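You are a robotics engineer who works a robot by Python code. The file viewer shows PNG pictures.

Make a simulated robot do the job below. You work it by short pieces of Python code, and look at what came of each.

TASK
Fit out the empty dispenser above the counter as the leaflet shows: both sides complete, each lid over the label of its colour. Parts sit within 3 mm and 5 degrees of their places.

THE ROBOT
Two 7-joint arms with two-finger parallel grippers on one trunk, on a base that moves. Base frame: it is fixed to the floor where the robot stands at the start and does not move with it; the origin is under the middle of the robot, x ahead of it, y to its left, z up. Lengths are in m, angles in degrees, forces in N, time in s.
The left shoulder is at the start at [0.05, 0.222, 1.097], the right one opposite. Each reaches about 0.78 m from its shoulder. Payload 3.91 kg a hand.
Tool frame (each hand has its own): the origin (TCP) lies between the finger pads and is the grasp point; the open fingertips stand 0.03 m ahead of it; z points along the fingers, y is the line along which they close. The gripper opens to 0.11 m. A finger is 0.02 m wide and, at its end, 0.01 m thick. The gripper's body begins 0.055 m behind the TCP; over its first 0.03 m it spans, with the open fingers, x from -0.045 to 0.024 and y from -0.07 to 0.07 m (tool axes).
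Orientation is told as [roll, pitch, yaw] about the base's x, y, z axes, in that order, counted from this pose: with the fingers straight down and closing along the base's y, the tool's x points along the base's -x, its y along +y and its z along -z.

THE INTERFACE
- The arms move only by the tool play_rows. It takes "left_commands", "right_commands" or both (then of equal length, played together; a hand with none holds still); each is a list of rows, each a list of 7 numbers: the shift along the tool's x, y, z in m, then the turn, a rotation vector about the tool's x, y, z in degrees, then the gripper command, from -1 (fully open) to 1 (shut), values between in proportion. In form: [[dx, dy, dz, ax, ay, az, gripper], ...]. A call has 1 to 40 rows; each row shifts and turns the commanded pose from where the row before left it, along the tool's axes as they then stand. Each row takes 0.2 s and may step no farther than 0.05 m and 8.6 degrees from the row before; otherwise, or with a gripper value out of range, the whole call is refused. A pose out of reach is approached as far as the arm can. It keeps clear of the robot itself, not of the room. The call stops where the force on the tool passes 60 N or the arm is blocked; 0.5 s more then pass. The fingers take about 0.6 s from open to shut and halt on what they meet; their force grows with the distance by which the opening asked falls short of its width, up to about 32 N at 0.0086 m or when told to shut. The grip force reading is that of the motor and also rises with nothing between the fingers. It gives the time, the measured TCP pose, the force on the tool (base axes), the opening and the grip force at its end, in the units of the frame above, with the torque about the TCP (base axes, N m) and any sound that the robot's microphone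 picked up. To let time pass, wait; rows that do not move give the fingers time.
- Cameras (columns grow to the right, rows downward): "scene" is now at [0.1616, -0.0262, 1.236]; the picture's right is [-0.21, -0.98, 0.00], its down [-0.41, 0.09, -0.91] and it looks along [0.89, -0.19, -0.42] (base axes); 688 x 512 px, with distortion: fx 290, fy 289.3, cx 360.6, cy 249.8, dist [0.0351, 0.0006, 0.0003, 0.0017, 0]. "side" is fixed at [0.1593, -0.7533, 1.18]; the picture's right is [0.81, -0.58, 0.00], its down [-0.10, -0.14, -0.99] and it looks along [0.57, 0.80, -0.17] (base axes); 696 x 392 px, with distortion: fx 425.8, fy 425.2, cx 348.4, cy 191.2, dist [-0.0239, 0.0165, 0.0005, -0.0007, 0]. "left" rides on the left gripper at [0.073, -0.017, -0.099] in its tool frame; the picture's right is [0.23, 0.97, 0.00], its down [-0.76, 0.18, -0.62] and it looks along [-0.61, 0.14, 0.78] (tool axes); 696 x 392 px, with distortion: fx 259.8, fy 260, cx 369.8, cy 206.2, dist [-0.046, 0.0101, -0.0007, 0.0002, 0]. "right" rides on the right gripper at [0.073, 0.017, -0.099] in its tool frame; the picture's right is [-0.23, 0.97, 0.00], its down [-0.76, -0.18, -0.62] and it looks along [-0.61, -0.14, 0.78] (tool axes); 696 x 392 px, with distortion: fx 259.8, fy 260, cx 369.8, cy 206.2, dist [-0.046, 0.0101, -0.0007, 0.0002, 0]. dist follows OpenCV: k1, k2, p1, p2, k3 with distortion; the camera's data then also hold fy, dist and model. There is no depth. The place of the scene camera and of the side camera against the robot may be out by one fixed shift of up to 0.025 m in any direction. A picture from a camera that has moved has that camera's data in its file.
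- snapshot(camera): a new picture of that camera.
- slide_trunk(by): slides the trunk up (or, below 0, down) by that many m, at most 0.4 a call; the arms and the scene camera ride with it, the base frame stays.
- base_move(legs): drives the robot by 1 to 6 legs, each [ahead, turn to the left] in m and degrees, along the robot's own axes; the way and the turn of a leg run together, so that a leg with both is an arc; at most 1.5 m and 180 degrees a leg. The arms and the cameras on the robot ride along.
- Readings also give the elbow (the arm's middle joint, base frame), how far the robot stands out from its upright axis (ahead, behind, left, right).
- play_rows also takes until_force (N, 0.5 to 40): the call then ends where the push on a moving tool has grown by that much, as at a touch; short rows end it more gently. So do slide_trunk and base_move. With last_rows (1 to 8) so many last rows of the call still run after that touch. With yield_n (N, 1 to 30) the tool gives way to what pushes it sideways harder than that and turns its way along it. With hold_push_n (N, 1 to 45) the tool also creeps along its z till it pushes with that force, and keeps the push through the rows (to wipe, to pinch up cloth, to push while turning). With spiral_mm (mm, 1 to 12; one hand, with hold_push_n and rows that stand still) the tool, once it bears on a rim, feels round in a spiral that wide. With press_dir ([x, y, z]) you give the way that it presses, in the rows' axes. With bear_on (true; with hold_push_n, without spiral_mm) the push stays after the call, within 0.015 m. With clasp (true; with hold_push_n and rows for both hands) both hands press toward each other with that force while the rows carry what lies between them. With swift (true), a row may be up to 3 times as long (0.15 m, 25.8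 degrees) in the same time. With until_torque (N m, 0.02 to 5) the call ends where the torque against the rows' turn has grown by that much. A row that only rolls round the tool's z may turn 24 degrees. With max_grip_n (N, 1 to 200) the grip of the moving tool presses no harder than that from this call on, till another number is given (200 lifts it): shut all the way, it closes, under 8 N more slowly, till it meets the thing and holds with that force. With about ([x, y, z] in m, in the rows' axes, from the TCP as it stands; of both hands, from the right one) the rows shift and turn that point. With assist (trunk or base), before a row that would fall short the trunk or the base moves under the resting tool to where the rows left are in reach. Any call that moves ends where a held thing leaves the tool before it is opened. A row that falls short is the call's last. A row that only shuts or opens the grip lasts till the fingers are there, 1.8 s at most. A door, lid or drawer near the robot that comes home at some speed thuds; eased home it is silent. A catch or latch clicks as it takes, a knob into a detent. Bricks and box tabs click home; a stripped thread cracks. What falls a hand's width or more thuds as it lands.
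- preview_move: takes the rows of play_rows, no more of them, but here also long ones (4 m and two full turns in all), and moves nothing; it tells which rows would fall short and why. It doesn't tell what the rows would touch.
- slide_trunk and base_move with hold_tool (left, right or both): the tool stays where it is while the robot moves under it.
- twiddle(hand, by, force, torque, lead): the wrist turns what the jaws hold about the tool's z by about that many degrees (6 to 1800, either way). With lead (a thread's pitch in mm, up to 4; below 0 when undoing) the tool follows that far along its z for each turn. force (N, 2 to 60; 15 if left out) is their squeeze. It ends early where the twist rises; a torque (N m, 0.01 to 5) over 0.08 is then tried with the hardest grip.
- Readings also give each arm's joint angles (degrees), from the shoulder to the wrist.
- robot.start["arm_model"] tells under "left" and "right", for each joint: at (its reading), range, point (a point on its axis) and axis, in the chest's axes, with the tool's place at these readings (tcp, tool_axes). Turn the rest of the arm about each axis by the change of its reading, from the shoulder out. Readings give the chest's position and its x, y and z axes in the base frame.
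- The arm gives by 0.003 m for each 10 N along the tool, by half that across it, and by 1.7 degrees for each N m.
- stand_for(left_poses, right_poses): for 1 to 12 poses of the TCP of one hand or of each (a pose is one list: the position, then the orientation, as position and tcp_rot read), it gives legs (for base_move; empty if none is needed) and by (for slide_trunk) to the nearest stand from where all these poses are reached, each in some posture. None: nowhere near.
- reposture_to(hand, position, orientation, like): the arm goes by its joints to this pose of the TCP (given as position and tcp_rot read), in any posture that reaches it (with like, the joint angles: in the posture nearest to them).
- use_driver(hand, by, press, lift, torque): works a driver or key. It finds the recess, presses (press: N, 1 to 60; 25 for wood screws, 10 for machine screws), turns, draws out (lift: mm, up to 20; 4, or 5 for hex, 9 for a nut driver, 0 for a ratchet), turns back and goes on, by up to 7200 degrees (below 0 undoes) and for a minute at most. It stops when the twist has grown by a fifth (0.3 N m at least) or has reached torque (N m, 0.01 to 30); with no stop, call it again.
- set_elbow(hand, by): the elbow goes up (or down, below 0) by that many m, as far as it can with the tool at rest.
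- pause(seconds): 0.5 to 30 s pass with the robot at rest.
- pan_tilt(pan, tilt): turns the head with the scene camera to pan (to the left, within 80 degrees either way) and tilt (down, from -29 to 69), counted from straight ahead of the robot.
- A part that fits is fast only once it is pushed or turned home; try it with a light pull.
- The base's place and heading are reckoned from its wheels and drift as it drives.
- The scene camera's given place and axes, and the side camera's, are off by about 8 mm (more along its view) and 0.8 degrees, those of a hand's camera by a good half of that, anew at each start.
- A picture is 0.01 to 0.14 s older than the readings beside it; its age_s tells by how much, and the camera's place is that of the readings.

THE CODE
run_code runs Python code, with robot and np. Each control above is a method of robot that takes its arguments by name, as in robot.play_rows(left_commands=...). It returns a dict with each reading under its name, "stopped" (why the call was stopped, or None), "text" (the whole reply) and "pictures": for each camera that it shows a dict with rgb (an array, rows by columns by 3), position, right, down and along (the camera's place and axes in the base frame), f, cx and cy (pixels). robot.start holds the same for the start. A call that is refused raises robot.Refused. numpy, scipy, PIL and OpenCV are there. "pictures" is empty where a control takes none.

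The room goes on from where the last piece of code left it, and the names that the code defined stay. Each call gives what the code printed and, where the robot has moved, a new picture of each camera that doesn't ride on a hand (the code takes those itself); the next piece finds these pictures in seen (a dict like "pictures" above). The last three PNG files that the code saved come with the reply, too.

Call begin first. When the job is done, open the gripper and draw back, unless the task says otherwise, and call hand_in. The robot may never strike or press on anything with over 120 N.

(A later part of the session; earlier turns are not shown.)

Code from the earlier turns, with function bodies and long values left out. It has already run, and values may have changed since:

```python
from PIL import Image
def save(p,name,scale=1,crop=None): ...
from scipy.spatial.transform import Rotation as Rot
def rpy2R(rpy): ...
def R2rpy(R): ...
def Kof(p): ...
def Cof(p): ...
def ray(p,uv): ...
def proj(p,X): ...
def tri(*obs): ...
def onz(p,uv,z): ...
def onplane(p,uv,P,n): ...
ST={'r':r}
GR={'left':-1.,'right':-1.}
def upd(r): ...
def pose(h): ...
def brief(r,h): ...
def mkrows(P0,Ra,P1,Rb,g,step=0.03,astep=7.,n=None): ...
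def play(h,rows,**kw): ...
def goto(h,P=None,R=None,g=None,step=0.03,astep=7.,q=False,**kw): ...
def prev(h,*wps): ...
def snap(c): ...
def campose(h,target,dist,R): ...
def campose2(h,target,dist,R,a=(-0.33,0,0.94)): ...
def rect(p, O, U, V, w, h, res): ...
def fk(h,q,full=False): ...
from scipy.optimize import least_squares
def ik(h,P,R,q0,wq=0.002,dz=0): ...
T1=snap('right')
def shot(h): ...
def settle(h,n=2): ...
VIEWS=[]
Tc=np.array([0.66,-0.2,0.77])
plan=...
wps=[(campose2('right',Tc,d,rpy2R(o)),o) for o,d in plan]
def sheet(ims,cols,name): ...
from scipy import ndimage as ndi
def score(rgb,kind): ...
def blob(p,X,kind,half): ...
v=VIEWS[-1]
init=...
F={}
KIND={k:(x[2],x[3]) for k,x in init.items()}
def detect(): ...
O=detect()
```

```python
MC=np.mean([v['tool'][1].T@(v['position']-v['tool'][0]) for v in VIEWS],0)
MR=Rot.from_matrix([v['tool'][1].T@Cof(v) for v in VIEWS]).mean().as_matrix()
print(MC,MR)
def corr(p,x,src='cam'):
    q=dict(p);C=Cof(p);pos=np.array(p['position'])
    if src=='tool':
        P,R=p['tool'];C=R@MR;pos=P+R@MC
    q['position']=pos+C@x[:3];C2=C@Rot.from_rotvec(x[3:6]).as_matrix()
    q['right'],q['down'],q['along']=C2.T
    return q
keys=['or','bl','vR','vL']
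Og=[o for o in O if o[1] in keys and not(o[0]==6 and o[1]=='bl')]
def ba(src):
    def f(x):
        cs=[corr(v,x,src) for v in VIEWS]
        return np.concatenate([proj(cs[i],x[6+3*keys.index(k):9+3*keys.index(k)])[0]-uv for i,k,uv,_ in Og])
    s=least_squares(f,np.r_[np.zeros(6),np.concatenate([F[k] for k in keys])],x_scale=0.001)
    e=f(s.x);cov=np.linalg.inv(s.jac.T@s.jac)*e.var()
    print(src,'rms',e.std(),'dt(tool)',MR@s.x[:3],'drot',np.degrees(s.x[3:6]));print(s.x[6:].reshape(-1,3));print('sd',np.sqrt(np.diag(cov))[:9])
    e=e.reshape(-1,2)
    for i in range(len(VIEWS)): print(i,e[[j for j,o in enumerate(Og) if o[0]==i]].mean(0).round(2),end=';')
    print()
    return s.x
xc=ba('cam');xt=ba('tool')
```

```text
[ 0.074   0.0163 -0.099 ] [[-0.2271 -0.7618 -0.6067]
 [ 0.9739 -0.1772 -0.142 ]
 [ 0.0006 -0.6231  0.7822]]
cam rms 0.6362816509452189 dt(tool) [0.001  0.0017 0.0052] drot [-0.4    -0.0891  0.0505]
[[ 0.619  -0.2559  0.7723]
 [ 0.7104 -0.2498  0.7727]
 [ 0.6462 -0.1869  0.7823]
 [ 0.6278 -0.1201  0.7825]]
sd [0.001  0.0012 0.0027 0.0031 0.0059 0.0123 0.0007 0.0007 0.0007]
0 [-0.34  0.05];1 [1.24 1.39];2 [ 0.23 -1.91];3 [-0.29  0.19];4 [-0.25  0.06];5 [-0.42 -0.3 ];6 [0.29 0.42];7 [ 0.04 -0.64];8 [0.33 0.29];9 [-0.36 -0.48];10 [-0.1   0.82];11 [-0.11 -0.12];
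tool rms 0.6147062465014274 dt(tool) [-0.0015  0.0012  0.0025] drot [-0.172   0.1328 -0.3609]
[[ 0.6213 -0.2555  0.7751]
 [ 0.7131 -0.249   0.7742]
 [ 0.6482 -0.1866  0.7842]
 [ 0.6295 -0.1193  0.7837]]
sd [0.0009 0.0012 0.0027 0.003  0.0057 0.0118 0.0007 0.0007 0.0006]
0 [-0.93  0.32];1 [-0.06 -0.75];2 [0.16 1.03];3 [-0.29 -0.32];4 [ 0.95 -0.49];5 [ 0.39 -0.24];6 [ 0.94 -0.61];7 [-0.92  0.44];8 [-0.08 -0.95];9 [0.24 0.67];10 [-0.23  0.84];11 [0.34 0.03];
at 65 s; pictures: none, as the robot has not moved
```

```python
def camtool(p):
    R=Cof(p)@MR.T;return np.array(p['position'])-R@MC,R
r=goto('right',[0.64,-0.19,0.88],[0,0,4])
for i in range(6):
    p=snap('right');b=blob(p,xc[12:15],'red',0.025)
    print('cam',camtool(p)[0],R2rpy(camtool(p)[1]),'px',proj(p,b[0])[0])
    r=upd(robot.pause(seconds=0.5));print(r['t'],r['right_position'],r['right_tcp_rot'],r['chest position'],r['robot x, y, heading'])
```

```text
right pos [0.6404, -0.1883, 0.8788] rot [-0.1, 0.2, 4.0] F [-1.1, 0.6, -0.6] T [0.01, 0.02, 0.0] w 0.1099 gf 0.2 stop None t 65.4
   > right joints allow a turn about the tool's z of: [110.0, -230.0]
   > stops so far: 1
cam [ 0.6403 -0.1885  0.8788] [-0.0112  0.1782  4.0501] px [373.414  134.3772]
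65.9 [0.6403, -0.1883, 0.8788] [-0.1, 0.2, 4.1] [0.1888, -0.0987, 1.095] [0.1914, -0.0989, 1.7]
cam [ 0.6402 -0.1884  0.8788] [0.0218 0.1317 4.1026] px [373.3363 134.5374]
66.4 [0.6402, -0.1884, 0.8787] [-0.1, 0.2, 4.1] [0.1888, -0.0987, 1.095] [0.1914, -0.0989, 1.7]
cam [ 0.6401 -0.1886  0.8786] [0.0284 0.1473 4.0903] px [373.4682 134.6509]
66.9 [0.6402, -0.1884, 0.8787] [-0.1, 0.2, 4.1] [0.1888, -0.0987, 1.095] [0.1914, -0.0989, 1.7]
cam [ 0.6401 -0.1886  0.8787] [0.0297 0.1454 4.0853] px [373.5566 134.5912]
67.4 [0.6403, -0.1884, 0.8787] [-0.1, 0.2, 4.1] [0.1888, -0.0987, 1.095] [0.1914, -0.0989, 1.7]
cam [ 0.6401 -0.1886  0.8787] [0.0278 0.1433 4.0906] px [373.5221 134.6066]
67.9 [0.6402, -0.1884, 0.8787] [-0.1, 0.2, 4.1] [0.1888, -0.0987, 1.095] [0.1914, -0.0989, 1.7]
cam [ 0.6401 -0.1886  0.8787] [0.0278 0.1433 4.0906] px [373.4689 134.6118]
68.4 [0.6402, -0.1884, 0.8787] [-0.1, 0.2, 4.1] [0.1888, -0.0987, 1.095] [0.1914, -0.0989, 1.7]
at 68 s; pictures: scene, side
```

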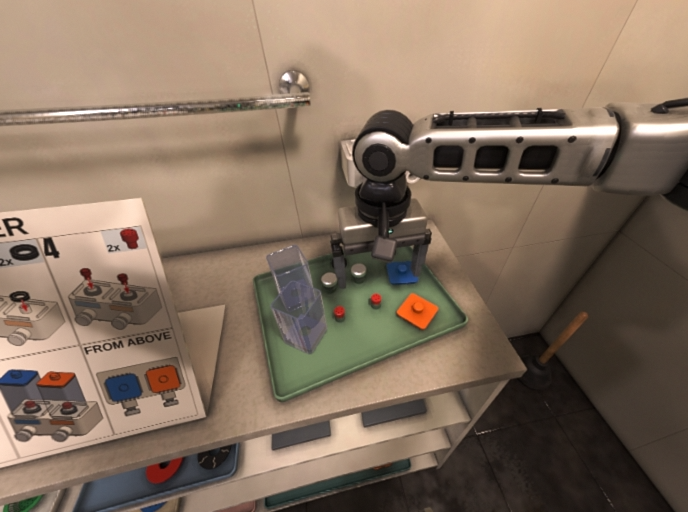

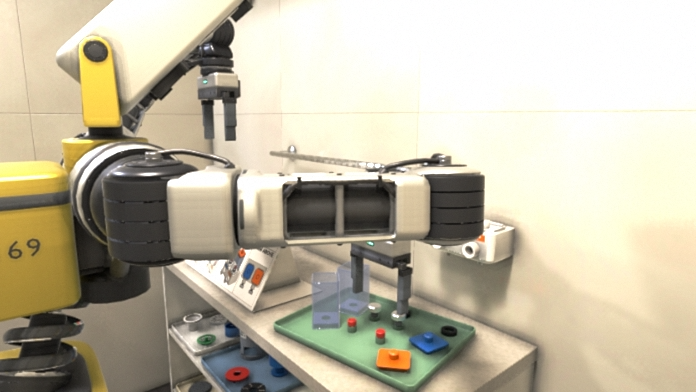

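```python
CMD={h:pose(h) for h in ('left','right')}
LOG={'left':[],'right':[]}
def applyrows(P,R,rows):
    P=P.copy();R=R.copy()
    for w in rows:
        P=P+R@np.array(w[:3]);R=R@Rot.from_rotvec(np.radians(w[3:6])).as_matrix()
    return P,R
def play(h,rows,**kw):
    for i in range(0,len(rows),40):
        r=upd(robot.play_rows(**{h+'_commands':rows[i:i+40]},**kw))
        if r['stopped'] or any(k in kw for k in('hold_push_n','yield_n','about')):
            CMD[h]=pose(h);LOG[h]=[]
            if r['stopped']:break
        else:
            CMD[h]=applyrows(*CMD[h],rows[i:i+40])
            P,R=pose(h);LOG[h].append(np.r_[P-CMD[h][0],np.degrees(Rot.from_matrix(R@CMD[h][1].T).as_rotvec())])
    GR[h]=rows[-1][6]
    return r
def goto(h,P=None,R=None,g=None,step=0.03,astep=7.,q=False,tail=0,**kw):
    P0,Ra=CMD[h]
    if P is None:P=P0
    if R is None:R=Ra
    R=np.array(R,float)
    if R.shape==(3,):R=rpy2R(R)
    if g is None:g=GR[h]
    r=play(h,mkrows(P0,Ra,P,R,g,step,astep)+[[0,0,0,0,0,0,g]]*tail,**kw)
    if not q or r['stopped']: brief(r,h)
    return r
def brief(r,h):
    print(h,'pos',r[h+'_position'],'rot',r[h+'_tcp_rot'],'F',r[h+'_wrist_force'],'T',r[h+'_torque'],'w',r[h+'_grip_width'],'gf',r[h+'_finger_force'],'stop',r['stopped'],'t',r['t'])
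    known=('t:','left_','right_','trunk travel','robot x','stands out','chest ','head pan','stops so far','right joints allow','left joints allow')
    for l in r['text'].split('\n'):
        if l.strip() and not l.startswith(known): print('   >',l)
def shot(h):
    p=snap(h);p['tool']=(CMD[h][0].copy(),CMD[h][1].copy());p['meas']=pose(h);return p
V1=VIEWS;VIEWS=[]
for P,o in wps[::-1]:
    r=goto('right',P+[-0.025,0.01,0.0],o,q=True,tail=3)
    if r['stopped']: break
    VIEWS.append(shot('right'))
L=np.array(LOG['right']);print(L*[1000,1000,1000,1,1,1]);print(L.mean(0),L.std(0))
for k,x in zip(keys,xc[6:].reshape(-1,3)):F[k]=x
O=detect()
```

```text
[[ 0.9795  1.0877  0.091  -0.1139  0.1924  0.1002]
 [ 0.8272 -0.2481 -1.2446  0.1342 -0.4919 -0.0996]
 [ 0.7833 -1.6342 -0.3472  0.113  -0.1928 -0.2085]
 [ 1.1933  0.5915 -1.1128  0.0879  0.1064 -0.031 ]
 [-1.7644 -2.4954  0.1293  0.3104 -0.391  -0.1035]
 [ 0.8291 -0.2431 -0.6926  0.1365 -0.376  -0.1   ]
 [-0.1006  0.361  -1.1525  0.2947 -0.0846 -0.0226]
 [-1.0895  0.4864 -1.0208  0.3017 -0.1508 -0.2727]
 [-1.1941 -2.799  -1.6759  0.1662 -0.3125  0.0311]
 [ 1.0859 -0.145  -2.5926  0.1167  0.1907  0.2002]
 [ 0.0012 -0.3572 -2.0571  0.1414 -0.1414  0.    ]
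 [ 0.1101 -0.2949 -1.6571 -0.0928 -0.1067 -0.0001]]
[ 0.0001 -0.0005 -0.0011  0.133  -0.1465 -0.0422] [0.001  0.0012 0.0008 0.1297 0.2159 0.1224]
0  or(0.6205,-0.2595,3290) bl(0.7130,-0.2533,3362) vR(0.6482,-0.1892,341) vL(0.6293,-0.1210,349) gR(0.7938,-0.2437,1126)
1  or(0.6213,-0.2588,3436) bl(0.7139,-0.2519,3468) vR(0.6489,-0.1884,369) vL(0.6301,-0.1199,339) gR(0.7957,-0.2444,1121)
2  or(0.6197,-0.2561,3251) bl(0.7125,-0.2501,3321) vR(0.6473,-0.1860,348) vL(0.6285,-0.1180,379) gR(0.7930,-0.2362,1211) gL(0.7697,-0.1194,1015)
3  or(0.6196,-0.2583,3299) bl(0.7126,-0.2519,3362) vR(0.6474,-0.1880,302) vL(0.6286,-0.1197,319) gR(0.7899,-0.2417,959) gL(0.7675,-0.1253,951)
4  or(0.6206,-0.2574,3274) bl(0.7131,-0.2512,3326) vR(0.6483,-0.1877,310) vL(0.6297,-0.1199,310) gR(0.7916,-0.2415,1031) gL(0.7695,-0.1256,1046)
5  or(0.6190,-0.2572,3353) bl(0.7109,-0.2518,3262) vR(0.6469,-0.1875,326) vL(0.6284,-0.1193,300) gL(0.7709,-0.1276,1446)
6  or(0.6198,-0.2570,3407) bl(0.7120,-0.2507,3472) vR(0.6474,-0.1871,389) vL(0.6290,-0.1191,335) gR(0.7963,-0.2445,1066) gL(0.7731,-0.1226,581)
7  or(0.6218,-0.2590,3372) bl(0.7134,-0.2524,3618) vR(0.6492,-0.1884,433) vL(0.6303,-0.1199,436)
8  or(0.6210,-0.2578,3293) bl(0.7129,-0.2520,3311) vR(0.6482,-0.1881,411) vL(0.6295,-0.1204,464) gR(0.7955,-0.2343,1063) gL(0.7777,-0.1155,543)
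9  bl(0.7132,-0.2514,3288) vR(0.6479,-0.1873,327) vL(0.6290,-0.1193,373) gR(0.7915,-0.2376,1060) gL(0.7702,-0.1224,1247)
10  or(0.6194,-0.2566,3275) bl(0.7123,-0.2504,3348) vR(0.6471,-0.1864,341) vL(0.6283,-0.1182,372) gR(0.7907,-0.2346,809) gL(0.7711,-0.1222,1317)
11  or(0.6205,-0.2573,3284) bl(0.7129,-0.2511,3365) vR(0.6481,-0.1874,343) vL(0.6293,-0.1195,340) gR(0.7940,-0.2402,1103)
at 90 s; pictures: scene, side
```

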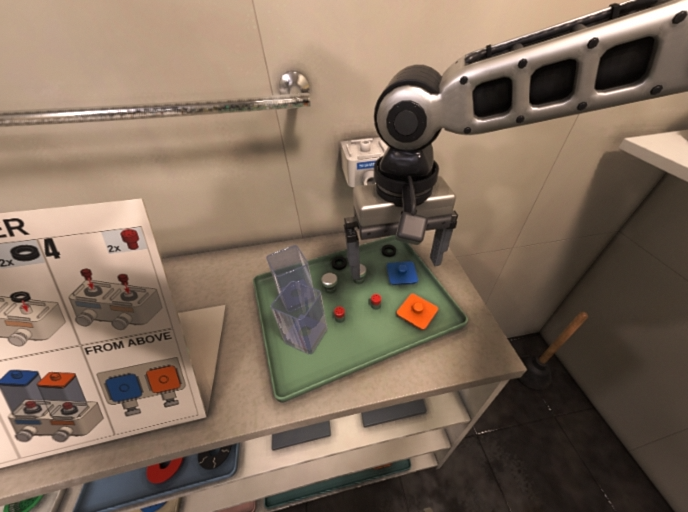

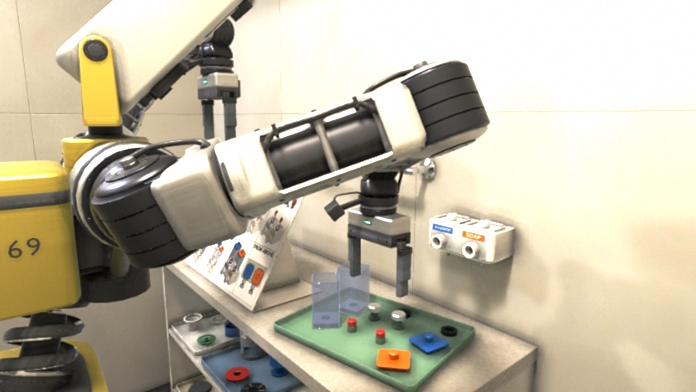

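```python
Og=[o for o in O if o[1] in keys and not(o[0] in(5,7) and o[1]=='bl')]
xc=ba('cam');xt=ba('tool')
```

```text
cam rms 0.6682208534233905 dt(tool) [ 0.0009  0.0045 -0.0023] drot [-0.3014 -0.895  -0.0845]
[[ 0.6195 -0.2578  0.7744]
 [ 0.7133 -0.2522  0.7741]
 [ 0.6478 -0.1874  0.784 ]
 [ 0.6296 -0.119   0.7836]]
sd [0.001  0.0012 0.003  0.0034 0.0066 0.0145 0.001  0.0009 0.0007]
0 [ 0.73 -0.15];1 [ 0.1  -0.85];2 [-0.98  0.65];3 [ 0.27 -0.06];4 [-0.56 -0.63];5 [0.67 0.27];6 [0.06 0.77];7 [ 1.23 -0.55];8 [0.76 0.56];9 [-0.04 -0.09];10 [-1.5   0.13];11 [-0.29 -0.13];
tool rms 0.6766346367150611 dt(tool) [-0.0007  0.0041 -0.0033] drot [ 0.0748 -0.7924  0.6538]
[[ 0.6188 -0.2552  0.777 ]
 [ 0.7121 -0.2506  0.7759]
 [ 0.6477 -0.1856  0.7863]
 [ 0.6301 -0.1173  0.7862]]
sd [0.001  0.0013 0.003  0.0035 0.0068 0.0153 0.001  0.0009 0.0007]
0 [0.32 0.13];1 [-0.7   1.24];2 [-0.1   1.59];3 [ 0.73 -0.21];4 [-0.87 -0.49];5 [-0.44  0.05];6 [ 0.73 -0.39];7 [ 0.59 -0.36];8 [-0.48  0.15];9 [ 0.73 -0.66];10 [ 0.   -0.53];11 [-0.26 -0.73];
at 90 s; pictures: none, as the robot has not moved
```

```python
V2=VIEWS;VIEWS=V1+V2
import io,contextlib
with contextlib.redirect_stdout(io.StringIO()): O=detect()
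Og=[o for o in O if o[1] in keys and not(o[1]=='bl' and (o[0] in(6,4,17,19)))]
off=np.array(LOG['right']).mean(0)
def toolest(v,i):
    Pc,Rc=camtool(v);P,R=v['tool']
    if i>=12: P=P+off[:3];R=Rot.from_rotvec(np.radians(off[3:])).as_matrix()@R
    return (Pc+P)/2,Rot.from_matrix([Rc,R]).mean().as_matrix()
TE=[toolest(v,i) for i,v in enumerate(VIEWS)]
def mkcam(v,P,R,mc,mr):
    q=dict(v);q['position']=P+R@mc;q['right'],q['down'],q['along']=(R@mr).T;return q
def f(x):
    mc=MC+x[:3];mr=MR@Rot.from_rotvec(x[3:6]).as_matrix();X=x[6:18].reshape(4,3);n=x[18:].reshape(-1,6)
    out=[]
    for i,v in enumerate(VIEWS):
        c=mkcam(v,TE[i][0]+n[i,:3],Rot.from_rotvec(n[i,3:]).as_matrix()@TE[i][1],mc,mr)
        oo=[o for o in Og if o[0]==i]
        out.append((proj(c,X[[keys.index(o[1]) for o in oo]])-np.array([o[2] for o in oo])).ravel()/0.15)
    return np.r_[np.concatenate(out),(n/[0.0006,0.0006,0.0006,0.002,0.002,0.002]).ravel(),x[:3]/0.003,x[3:6]/np.radians(0.4)]
s=least_squares(f,np.r_[np.zeros(6),xc[6:],np.zeros(6*24)],x_scale=0.001,loss='soft_l1',f_scale=2)
cov=np.linalg.inv(s.jac.T@s.jac);print('res',f(s.x)[:2*len(Og)].std()*0.15,s.x[18:].reshape(-1,6).std(0))
print(s.x[:3],np.degrees(s.x[3:6]),np.sqrt(np.diag(cov))[:9]);print(s.x[6:18].reshape(4,3))
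MC2=MC+s.x[:3];MR2=MR@Rot.from_rotvec(s.x[3:6]).as_matrix()
for k,x in zip(keys,s.x[6:18].reshape(-1,3)):F[k]=x
from PIL import ImageDraw
def overlay(p,curves,name,scale=4,crop=None,rot=False):
    crop=crop or (0,0,p['rgb'].shape[1],p['rgb'].shape[0])
    crop=tuple(int(c) for c in crop)
    im=Image.fromarray(p['rgb']).crop(crop);im=im.resize((im.width*scale,im.height*scale),Image.BICUBIC);d=ImageDraw.Draw(im)
    cols=['yellow','cyan','magenta','lime','red','white']
    for j,c in enumerate(curves):
        uv=(proj(p,c)+0.5-np.array(crop[:2]))*scale
        if len(uv)==1: d.ellipse([uv[0,0]-2,uv[0,1]-2,uv[0,0]+2,uv[0,1]+2],fill=cols[j%6])
        else: d.line([tuple(u) for u in uv],fill=cols[j%6],width=1)
    if rot: im=im.rotate(180)
    if name: im.save(name)
    return np.array(im)
def fingers(w):
    cs=[]
    for s_ in(-1,1):
        y=s_*w/2
        cs.append(np.array([[0.01,y,-0.04],[0.01,y,0.03],[-0.01,y,0.03],[-0.01,y,-0.04]]))
        cs.append(np.array([[0.01,y,0.03],[0.01,y+s_*0.01,0.03],[0.01,y+s_*0.01,0.0]]))
    return cs
def intool(p): return mkcam(p,np.zeros(3),np.eye(3),MC2,MR2)
overlay(intool(V2[-1]),fingers(0.11),'a.png',4,(170,100,570,300))
play('right',[[0,0,0,0,0,0,-1+2*(1-0.03/0.11)]]*4);print(ST['r']['right_grip_width'])
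p=snap('right');overlay(intool(p),fingers(ST['r']['right_grip_width']),'b.png',6,(280,110,480,290))
```

```text
res 0.05741577597059132 [0.0004 0.0004 0.0004 0.0007 0.0006 0.0009]
[-0.0003  0.0014  0.001 ] [-0.1464 -0.0586  0.0107] [0.0007 0.0006 0.0017 0.0015 0.0026 0.0032 0.0003 0.0004 0.0006]
[[ 0.6202 -0.2559  0.7743]
 [ 0.7123 -0.25    0.774 ]
 [ 0.6476 -0.1866  0.784 ]
 [ 0.6291 -0.1191  0.784 ]]
0.0301
at 91 s; pictures: scene, side, a.png, b.png
```

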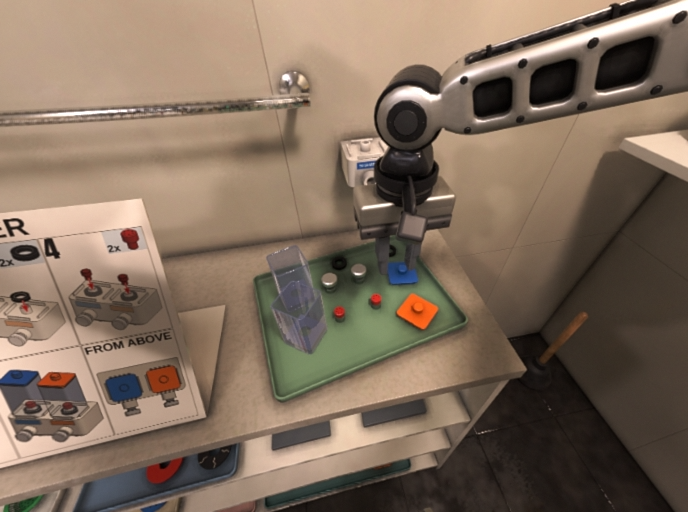

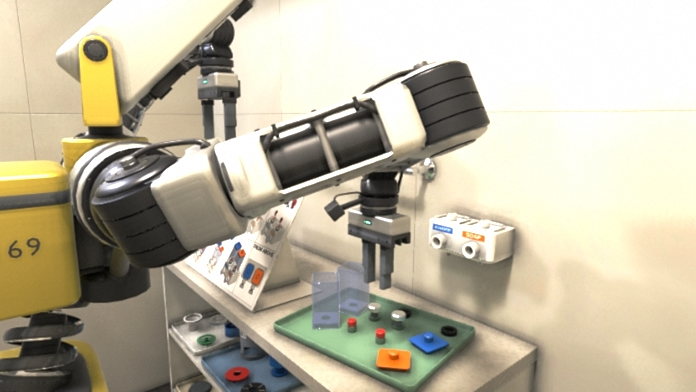

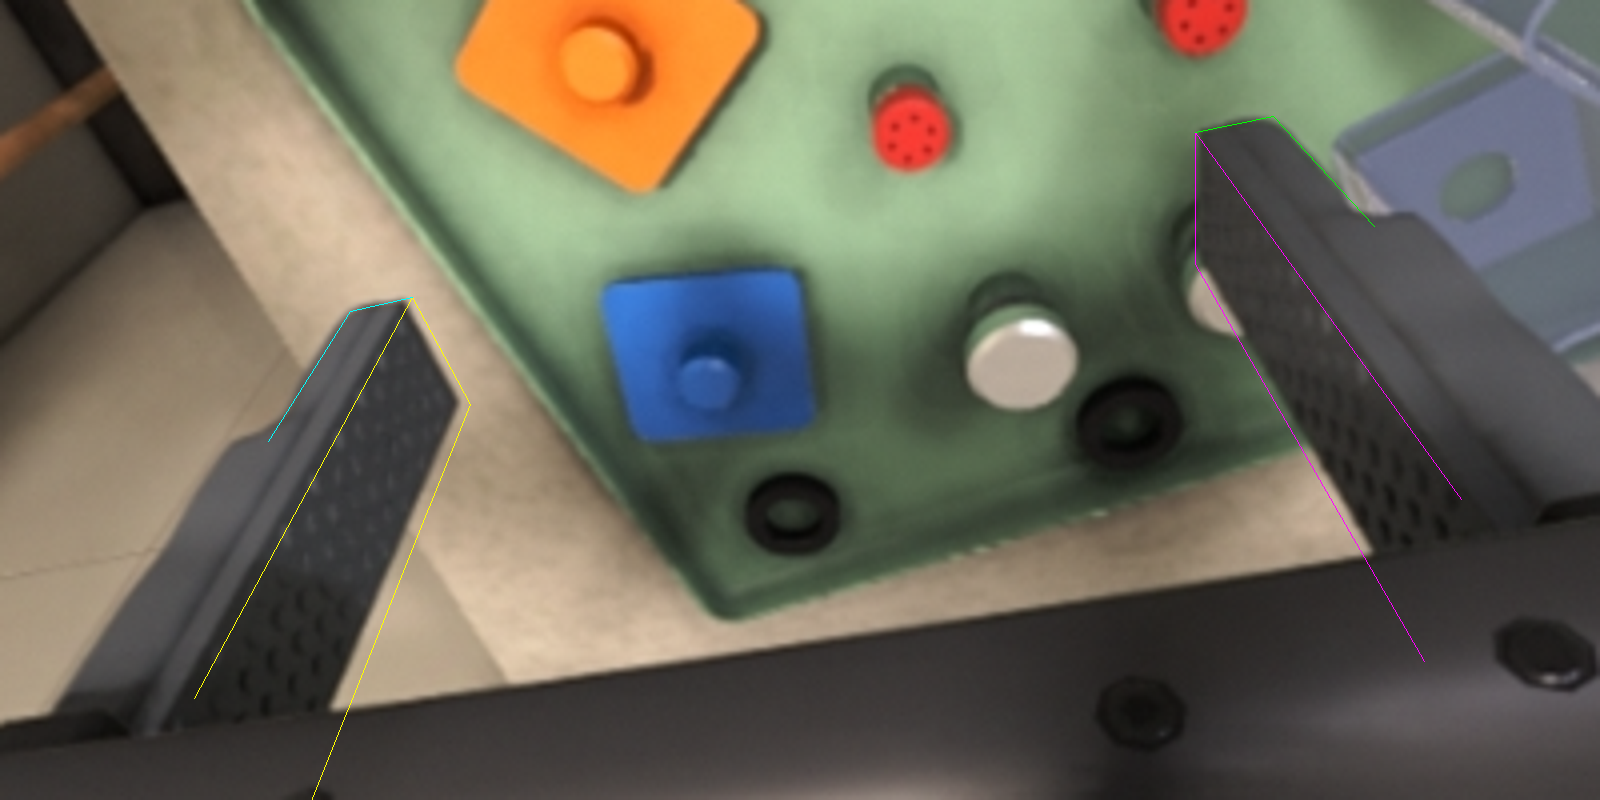

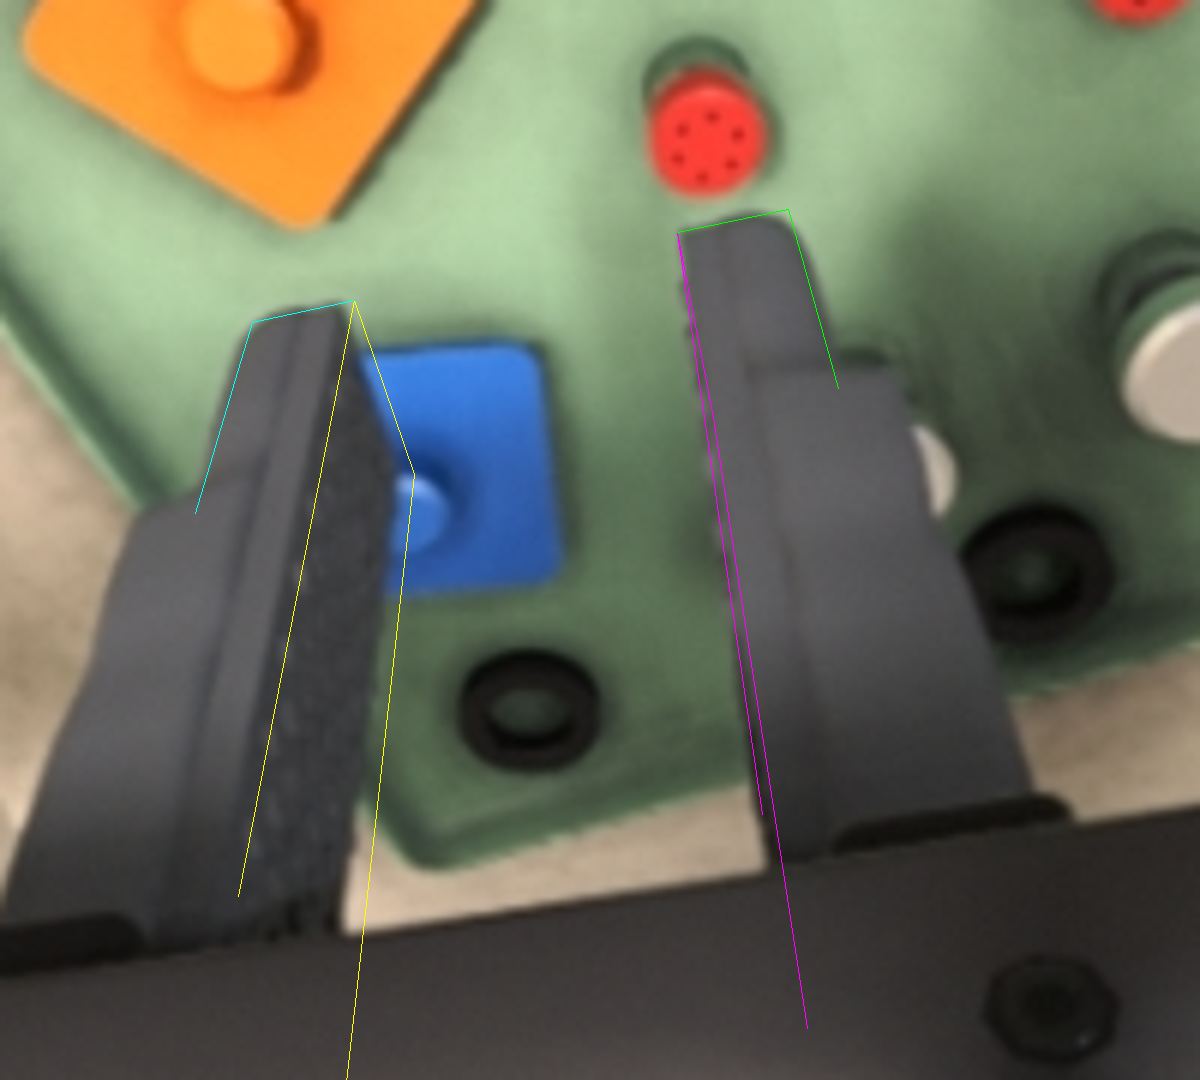

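```python
MC2=MC2+[0,0.0007,0]
OFF={'right':off.copy()}
def shot(h='right'):
    p=snap(h);Pc,Rc=camtool(p);P,R=CMD[h]
    o=np.array(LOG[h]).mean(0) if len(LOG[h]) else np.zeros(6)
    P=P+o[:3];R=Rot.from_rotvec(np.radians(o[3:])).as_matrix()@R
    Pm,Rm=pose(h)
    if np.linalg.norm(P-Pc)>0.004: P,R=Pm,Rm
    Pe=(2*P+Pc+Pm)/4;Re=Rot.from_matrix([Rc,R,R,Rm]).mean().as_matrix()
    q=mkcam(p,Pe,Re,MC2,MR2);q['tool']=(Pe,Re);q['cmd']=CMD[h];return q
play('right',[[0,0,0,0,0,0,-1]]*2)
Dc=np.array([0.80,-0.238,0.95])
plan=[([0,-20,4],0.24),([0,-45,4],0.23),([0,-45,35],0.24),([0,-70,4],0.23),([0,-90,4],0.23)]
wp2=[(campose2('right',Dc,d,rpy2R(o),a=(-0.4,-0.05,0.9)),o) for o,d in plan]
for w in wp2: print(w)
prev('right',([0.66,-0.23,1.03],[0,-15,4]),*wp2)
```

```text
(array([ 0.7366, -0.2473,  1.0545]), [0, -20, 4])
(array([ 0.7078, -0.2498,  1.0141]), [0, -45, 4])
(array([ 0.7191, -0.3005,  1.0177]), [0, -45, 35])
(array([ 0.6895, -0.2511,  0.9689]), [0, -70, 4])
(array([ 0.6897, -0.2511,  0.9297]), [0, -90, 4])
every row is in reach
at 92 s; pictures: scene, side
```

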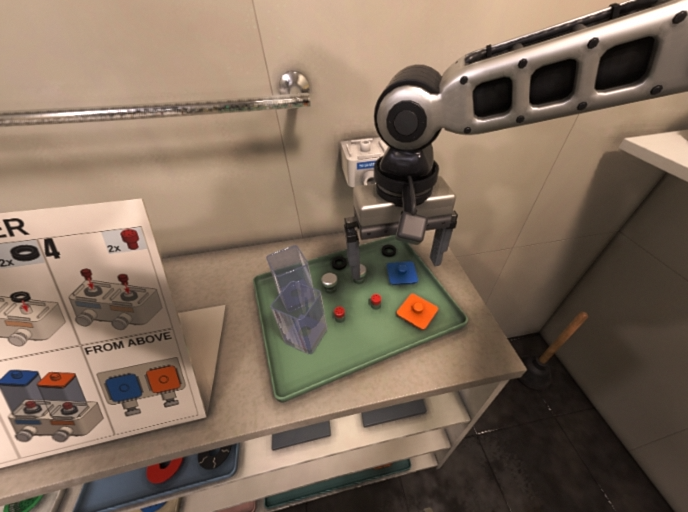

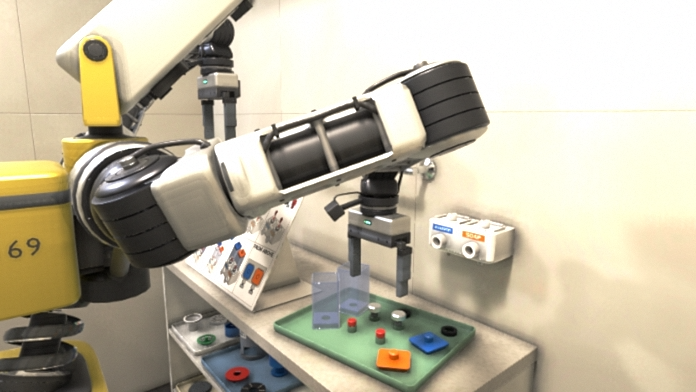

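```python
goto('right',[0.66,-0.23,1.03],[0,-15,4],q=True)
DV=[]
for P,o in wp2:
    r=goto('right',P,o,q=True,tail=3)
    if r['stopped']:break
    print(r['right_joint angles'],r['right_elbow'])
    DV.append(shot())
def crop(p,X,half,scale=4,curves=[],rot=False):
    u=proj(p,X)[0];return overlay(p,curves,None,scale,(u[0]-half[0],u[1]-half[1],u[0]-half[0]+2*half[0]+0.001,u[1]-half[1]+2*half[1]+0.001),rot)
CR=(240,50,500,250)
sheet([overlay(v,[],None,3,CR) for v in DV[:4]],2,'s1.png')
overlay(DV[4],[],'s2.png',4,CR)
```

```text
[123.4, 33.7, -113.1, 87.9, 102.6, -74.4, 48.3] [0.4691, -0.4623, 1.2305]
[125.0, 43.9, -121.2, 118.3, 62.9, -59.8, 82.0] [0.4416, -0.5049, 1.2193]
[124.3, 61.1, -122.3, 109.3, 94.0, -39.4, 15.0] [0.3928, -0.5679, 1.1782]
[97.5, 51.5, -113.4, 131.4, 8.4, -73.6, 101.8] [0.4551, -0.5368, 1.1167]
[83.9, 46.6, -121.4, 124.2, -28.9, -83.7, 116.7] [0.4644, -0.5143, 1.0631]
at 101 s; pictures: scene, side, s1.png, s2.png
```

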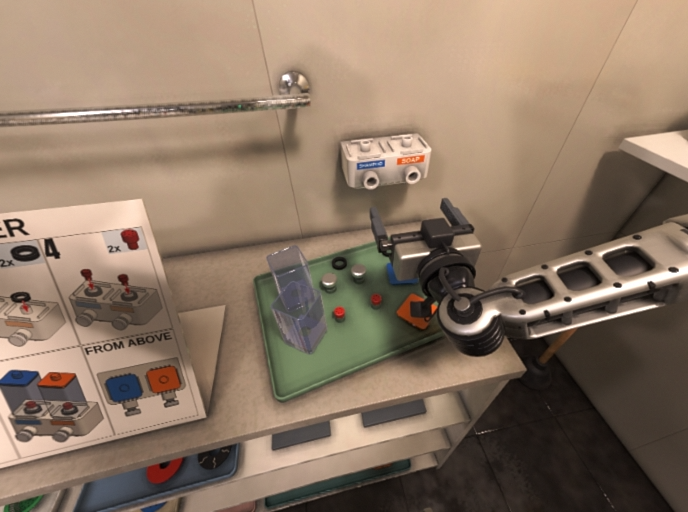

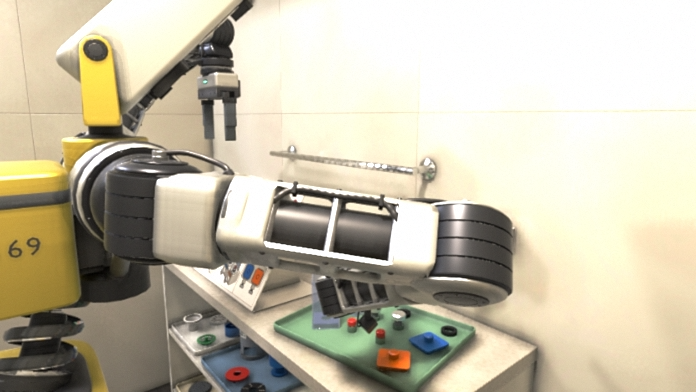

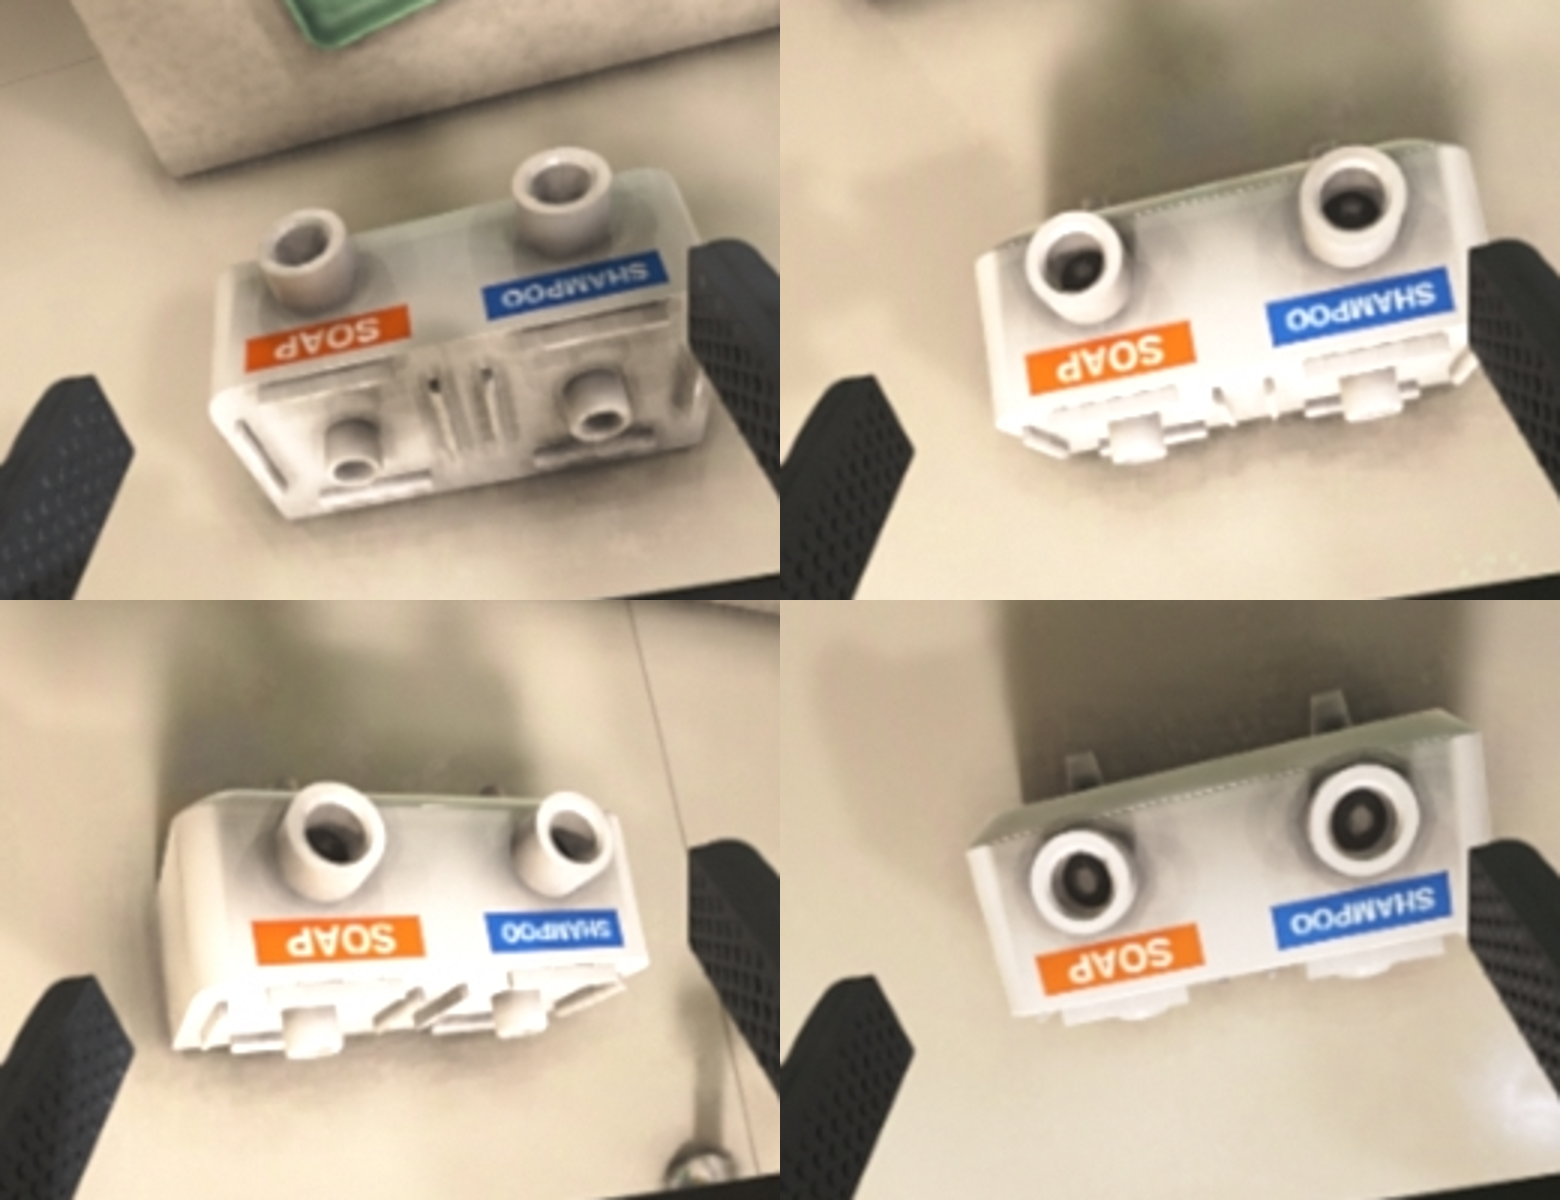

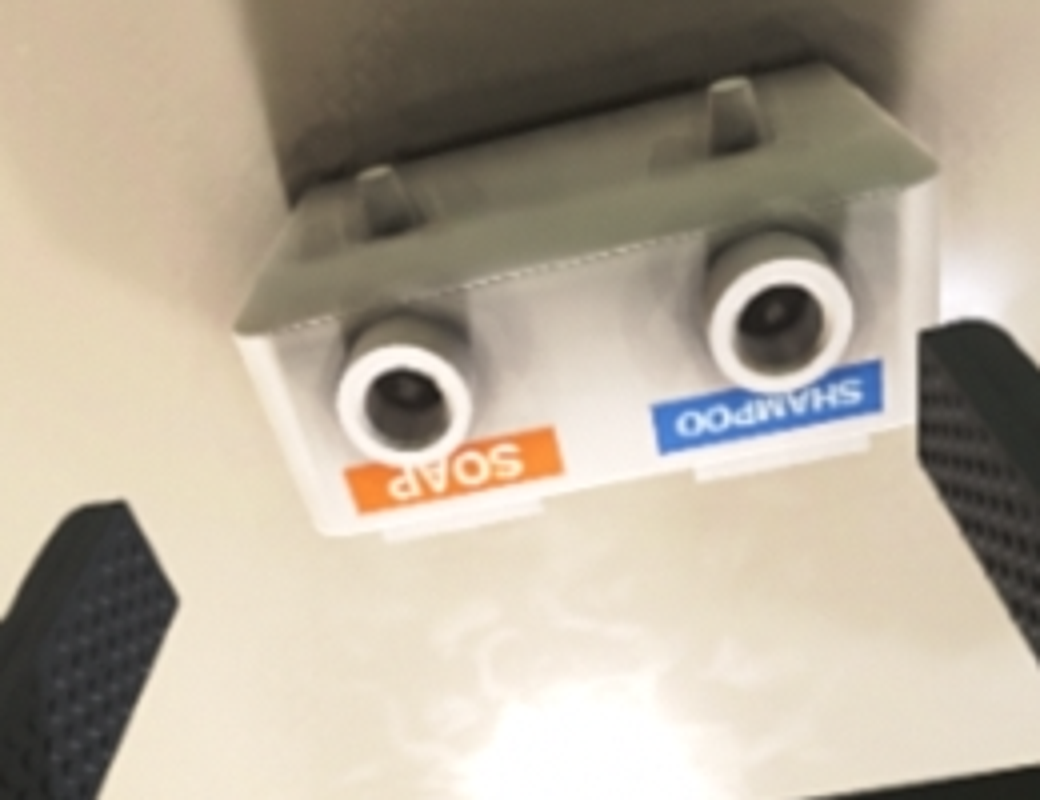

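```python
pk={'pR':[(303,242),(1074,260),(335,829),(1081,882),(405,404)],'pL':[(562,181),(1354,192),(574,832),(1364,818),(781,324)],
'o1':[(245,341),(1025,355),(252,922),(1036,958),(344,468)],'o2':[(409,304),(1190,320),(420,915),(1197,923),(555,426)],'o3':[(412,336),(1196,362),(425,958),(1203,965),(564,474)],'o4':[(247,374),(1033,395),(257,966),(1045,997),(358,514)],
'b1':[(482,288),(1267,305),(485,913),(1271,907),(652,406)],'b2':[(660,250),(1446,267),(617,909),(1450,871),(882,358)],'b3':[(668,281),(1454,312),(624,946),(1452,917),(883,412)],'b4':[(487,320),(1274,347),(491,953),(1278,951),(659,454)],
'sR':[(354,464),(1140,460),(313,1056)],'sL':[(603,419),(1373,416),(521,1033)]}
def px(i,uv):
    uv=np.array(uv,float)
    if i<4: return (uv-[780*(i%2),600*(i//2)])/3+[240,50]-0.5
    return uv/4+[240,50]-0.5
DP={}
for k,l in pk.items():
    X,e=tri(*[(DV[i],px(i,uv)) for i,uv in enumerate(l)]);DP[k]=X;print(k,X,e*1000)
for a_,b_ in [('pL','pR'),('b2','o1'),('b3','o4'),('sL','sR')]:
    d=DP[a_]-DP[b_];print(np.linalg.norm(d),np.degrees(np.arctan2(-d[0],d[1])),d[2])
```

```text
pR [ 0.7862 -0.2716  0.9438] [0.6164 0.7741 0.5772 0.1471 0.2579]
pL [ 0.78   -0.1959  0.9435] [0.5504 0.3596 0.5104 0.0463 0.2599]
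o1 [ 0.8025 -0.2928  0.9631] [0.4019 0.5335 0.4953 0.4427 0.4652]
o2 [ 0.7983 -0.2433  0.963 ] [0.4372 0.6722 0.5347 0.0783 0.1867]
o3 [ 0.7984 -0.2439  0.9755] [0.5676 0.4683 0.3591 0.2019 0.2238]
o4 [ 0.8028 -0.2929  0.9753] [0.6288 0.2477 0.3755 0.3408 0.6881]
b1 [ 0.7967 -0.2217  0.9631] [0.2116 0.5712 0.6184 0.1847 0.1564]
b2 [ 0.7931 -0.1722  0.9631] [0.3802 0.9881 0.6238 0.5333 0.3635]
b3 [ 0.7924 -0.173   0.9757] [0.1149 0.9173 0.4767 0.3244 0.4226]
b4 [ 0.7967 -0.2221  0.9755] [0.0679 0.3462 0.3931 0.2725 0.3915]
sR [ 0.8319 -0.2681  0.9949] [1.6656 0.3787 1.4099]
sL [ 0.8265 -0.1932  0.9949] [1.4149 0.7406 0.7094]
0.07593058934358876 4.685987873488603 -0.00022077324124347708
0.12098880727681076 4.491581677853763 1.0484718709347085e-05
0.12032429485049971 4.970814006611575 0.00041058534138471714
0.07516435999287784 4.111269317769433 -2.5690835963487757e-05
at 101 s; pictures: none, as the robot has not moved
```

```python
PSI=4.7
goto('right',[0.62,-0.24,0.92],[0,-65,10],q=True)
r=goto('right',[0.60,-0.23,0.86],[0,-55,15],tail=3);print(r['right_joint angles'],r['right_elbow'])
SV=[shot()]
r=goto('right',[0.66,-0.22,0.85],[0,-40,15],tail=3);SV.append(shot())
r=goto('right',[0.70,-0.20,0.86],[0,-5,5],tail=3);SV.append(shot())
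for i in range(3): overlay(SV[i],[],'s%d.png'%i,5,(230,20,530,250))
```

```text
right pos [0.5999, -0.2296, 0.8589] rot [-0.1, -55.0, 15.1] F [0.0, 0.0, 0.0] T [0.01, -0.03, 0.0] w 0.1096 gf 0.1 stop None t 104.0
[88.9, 51.7, -123.1, 138.7, 3.6, -69.6, 102.0] [0.4518, -0.5392, 1.0799]
right pos [0.6594, -0.2202, 0.8489] rot [0.3, -40.0, 14.7] F [-0.3, -0.7, -0.3] T [0.02, 0.02, 0.04] w 0.1096 gf 0.1 stop None t 105.3
right pos [0.7006, -0.2002, 0.8572] rot [0.0, -4.8, 5.1] F [-0.5, -0.7, -0.3] T [0.01, 0.03, -0.03] w 0.1096 gf 0.0 stop None t 107.2
at 107 s; pictures: scene, side, s0.png, s1.png, s2.png
```

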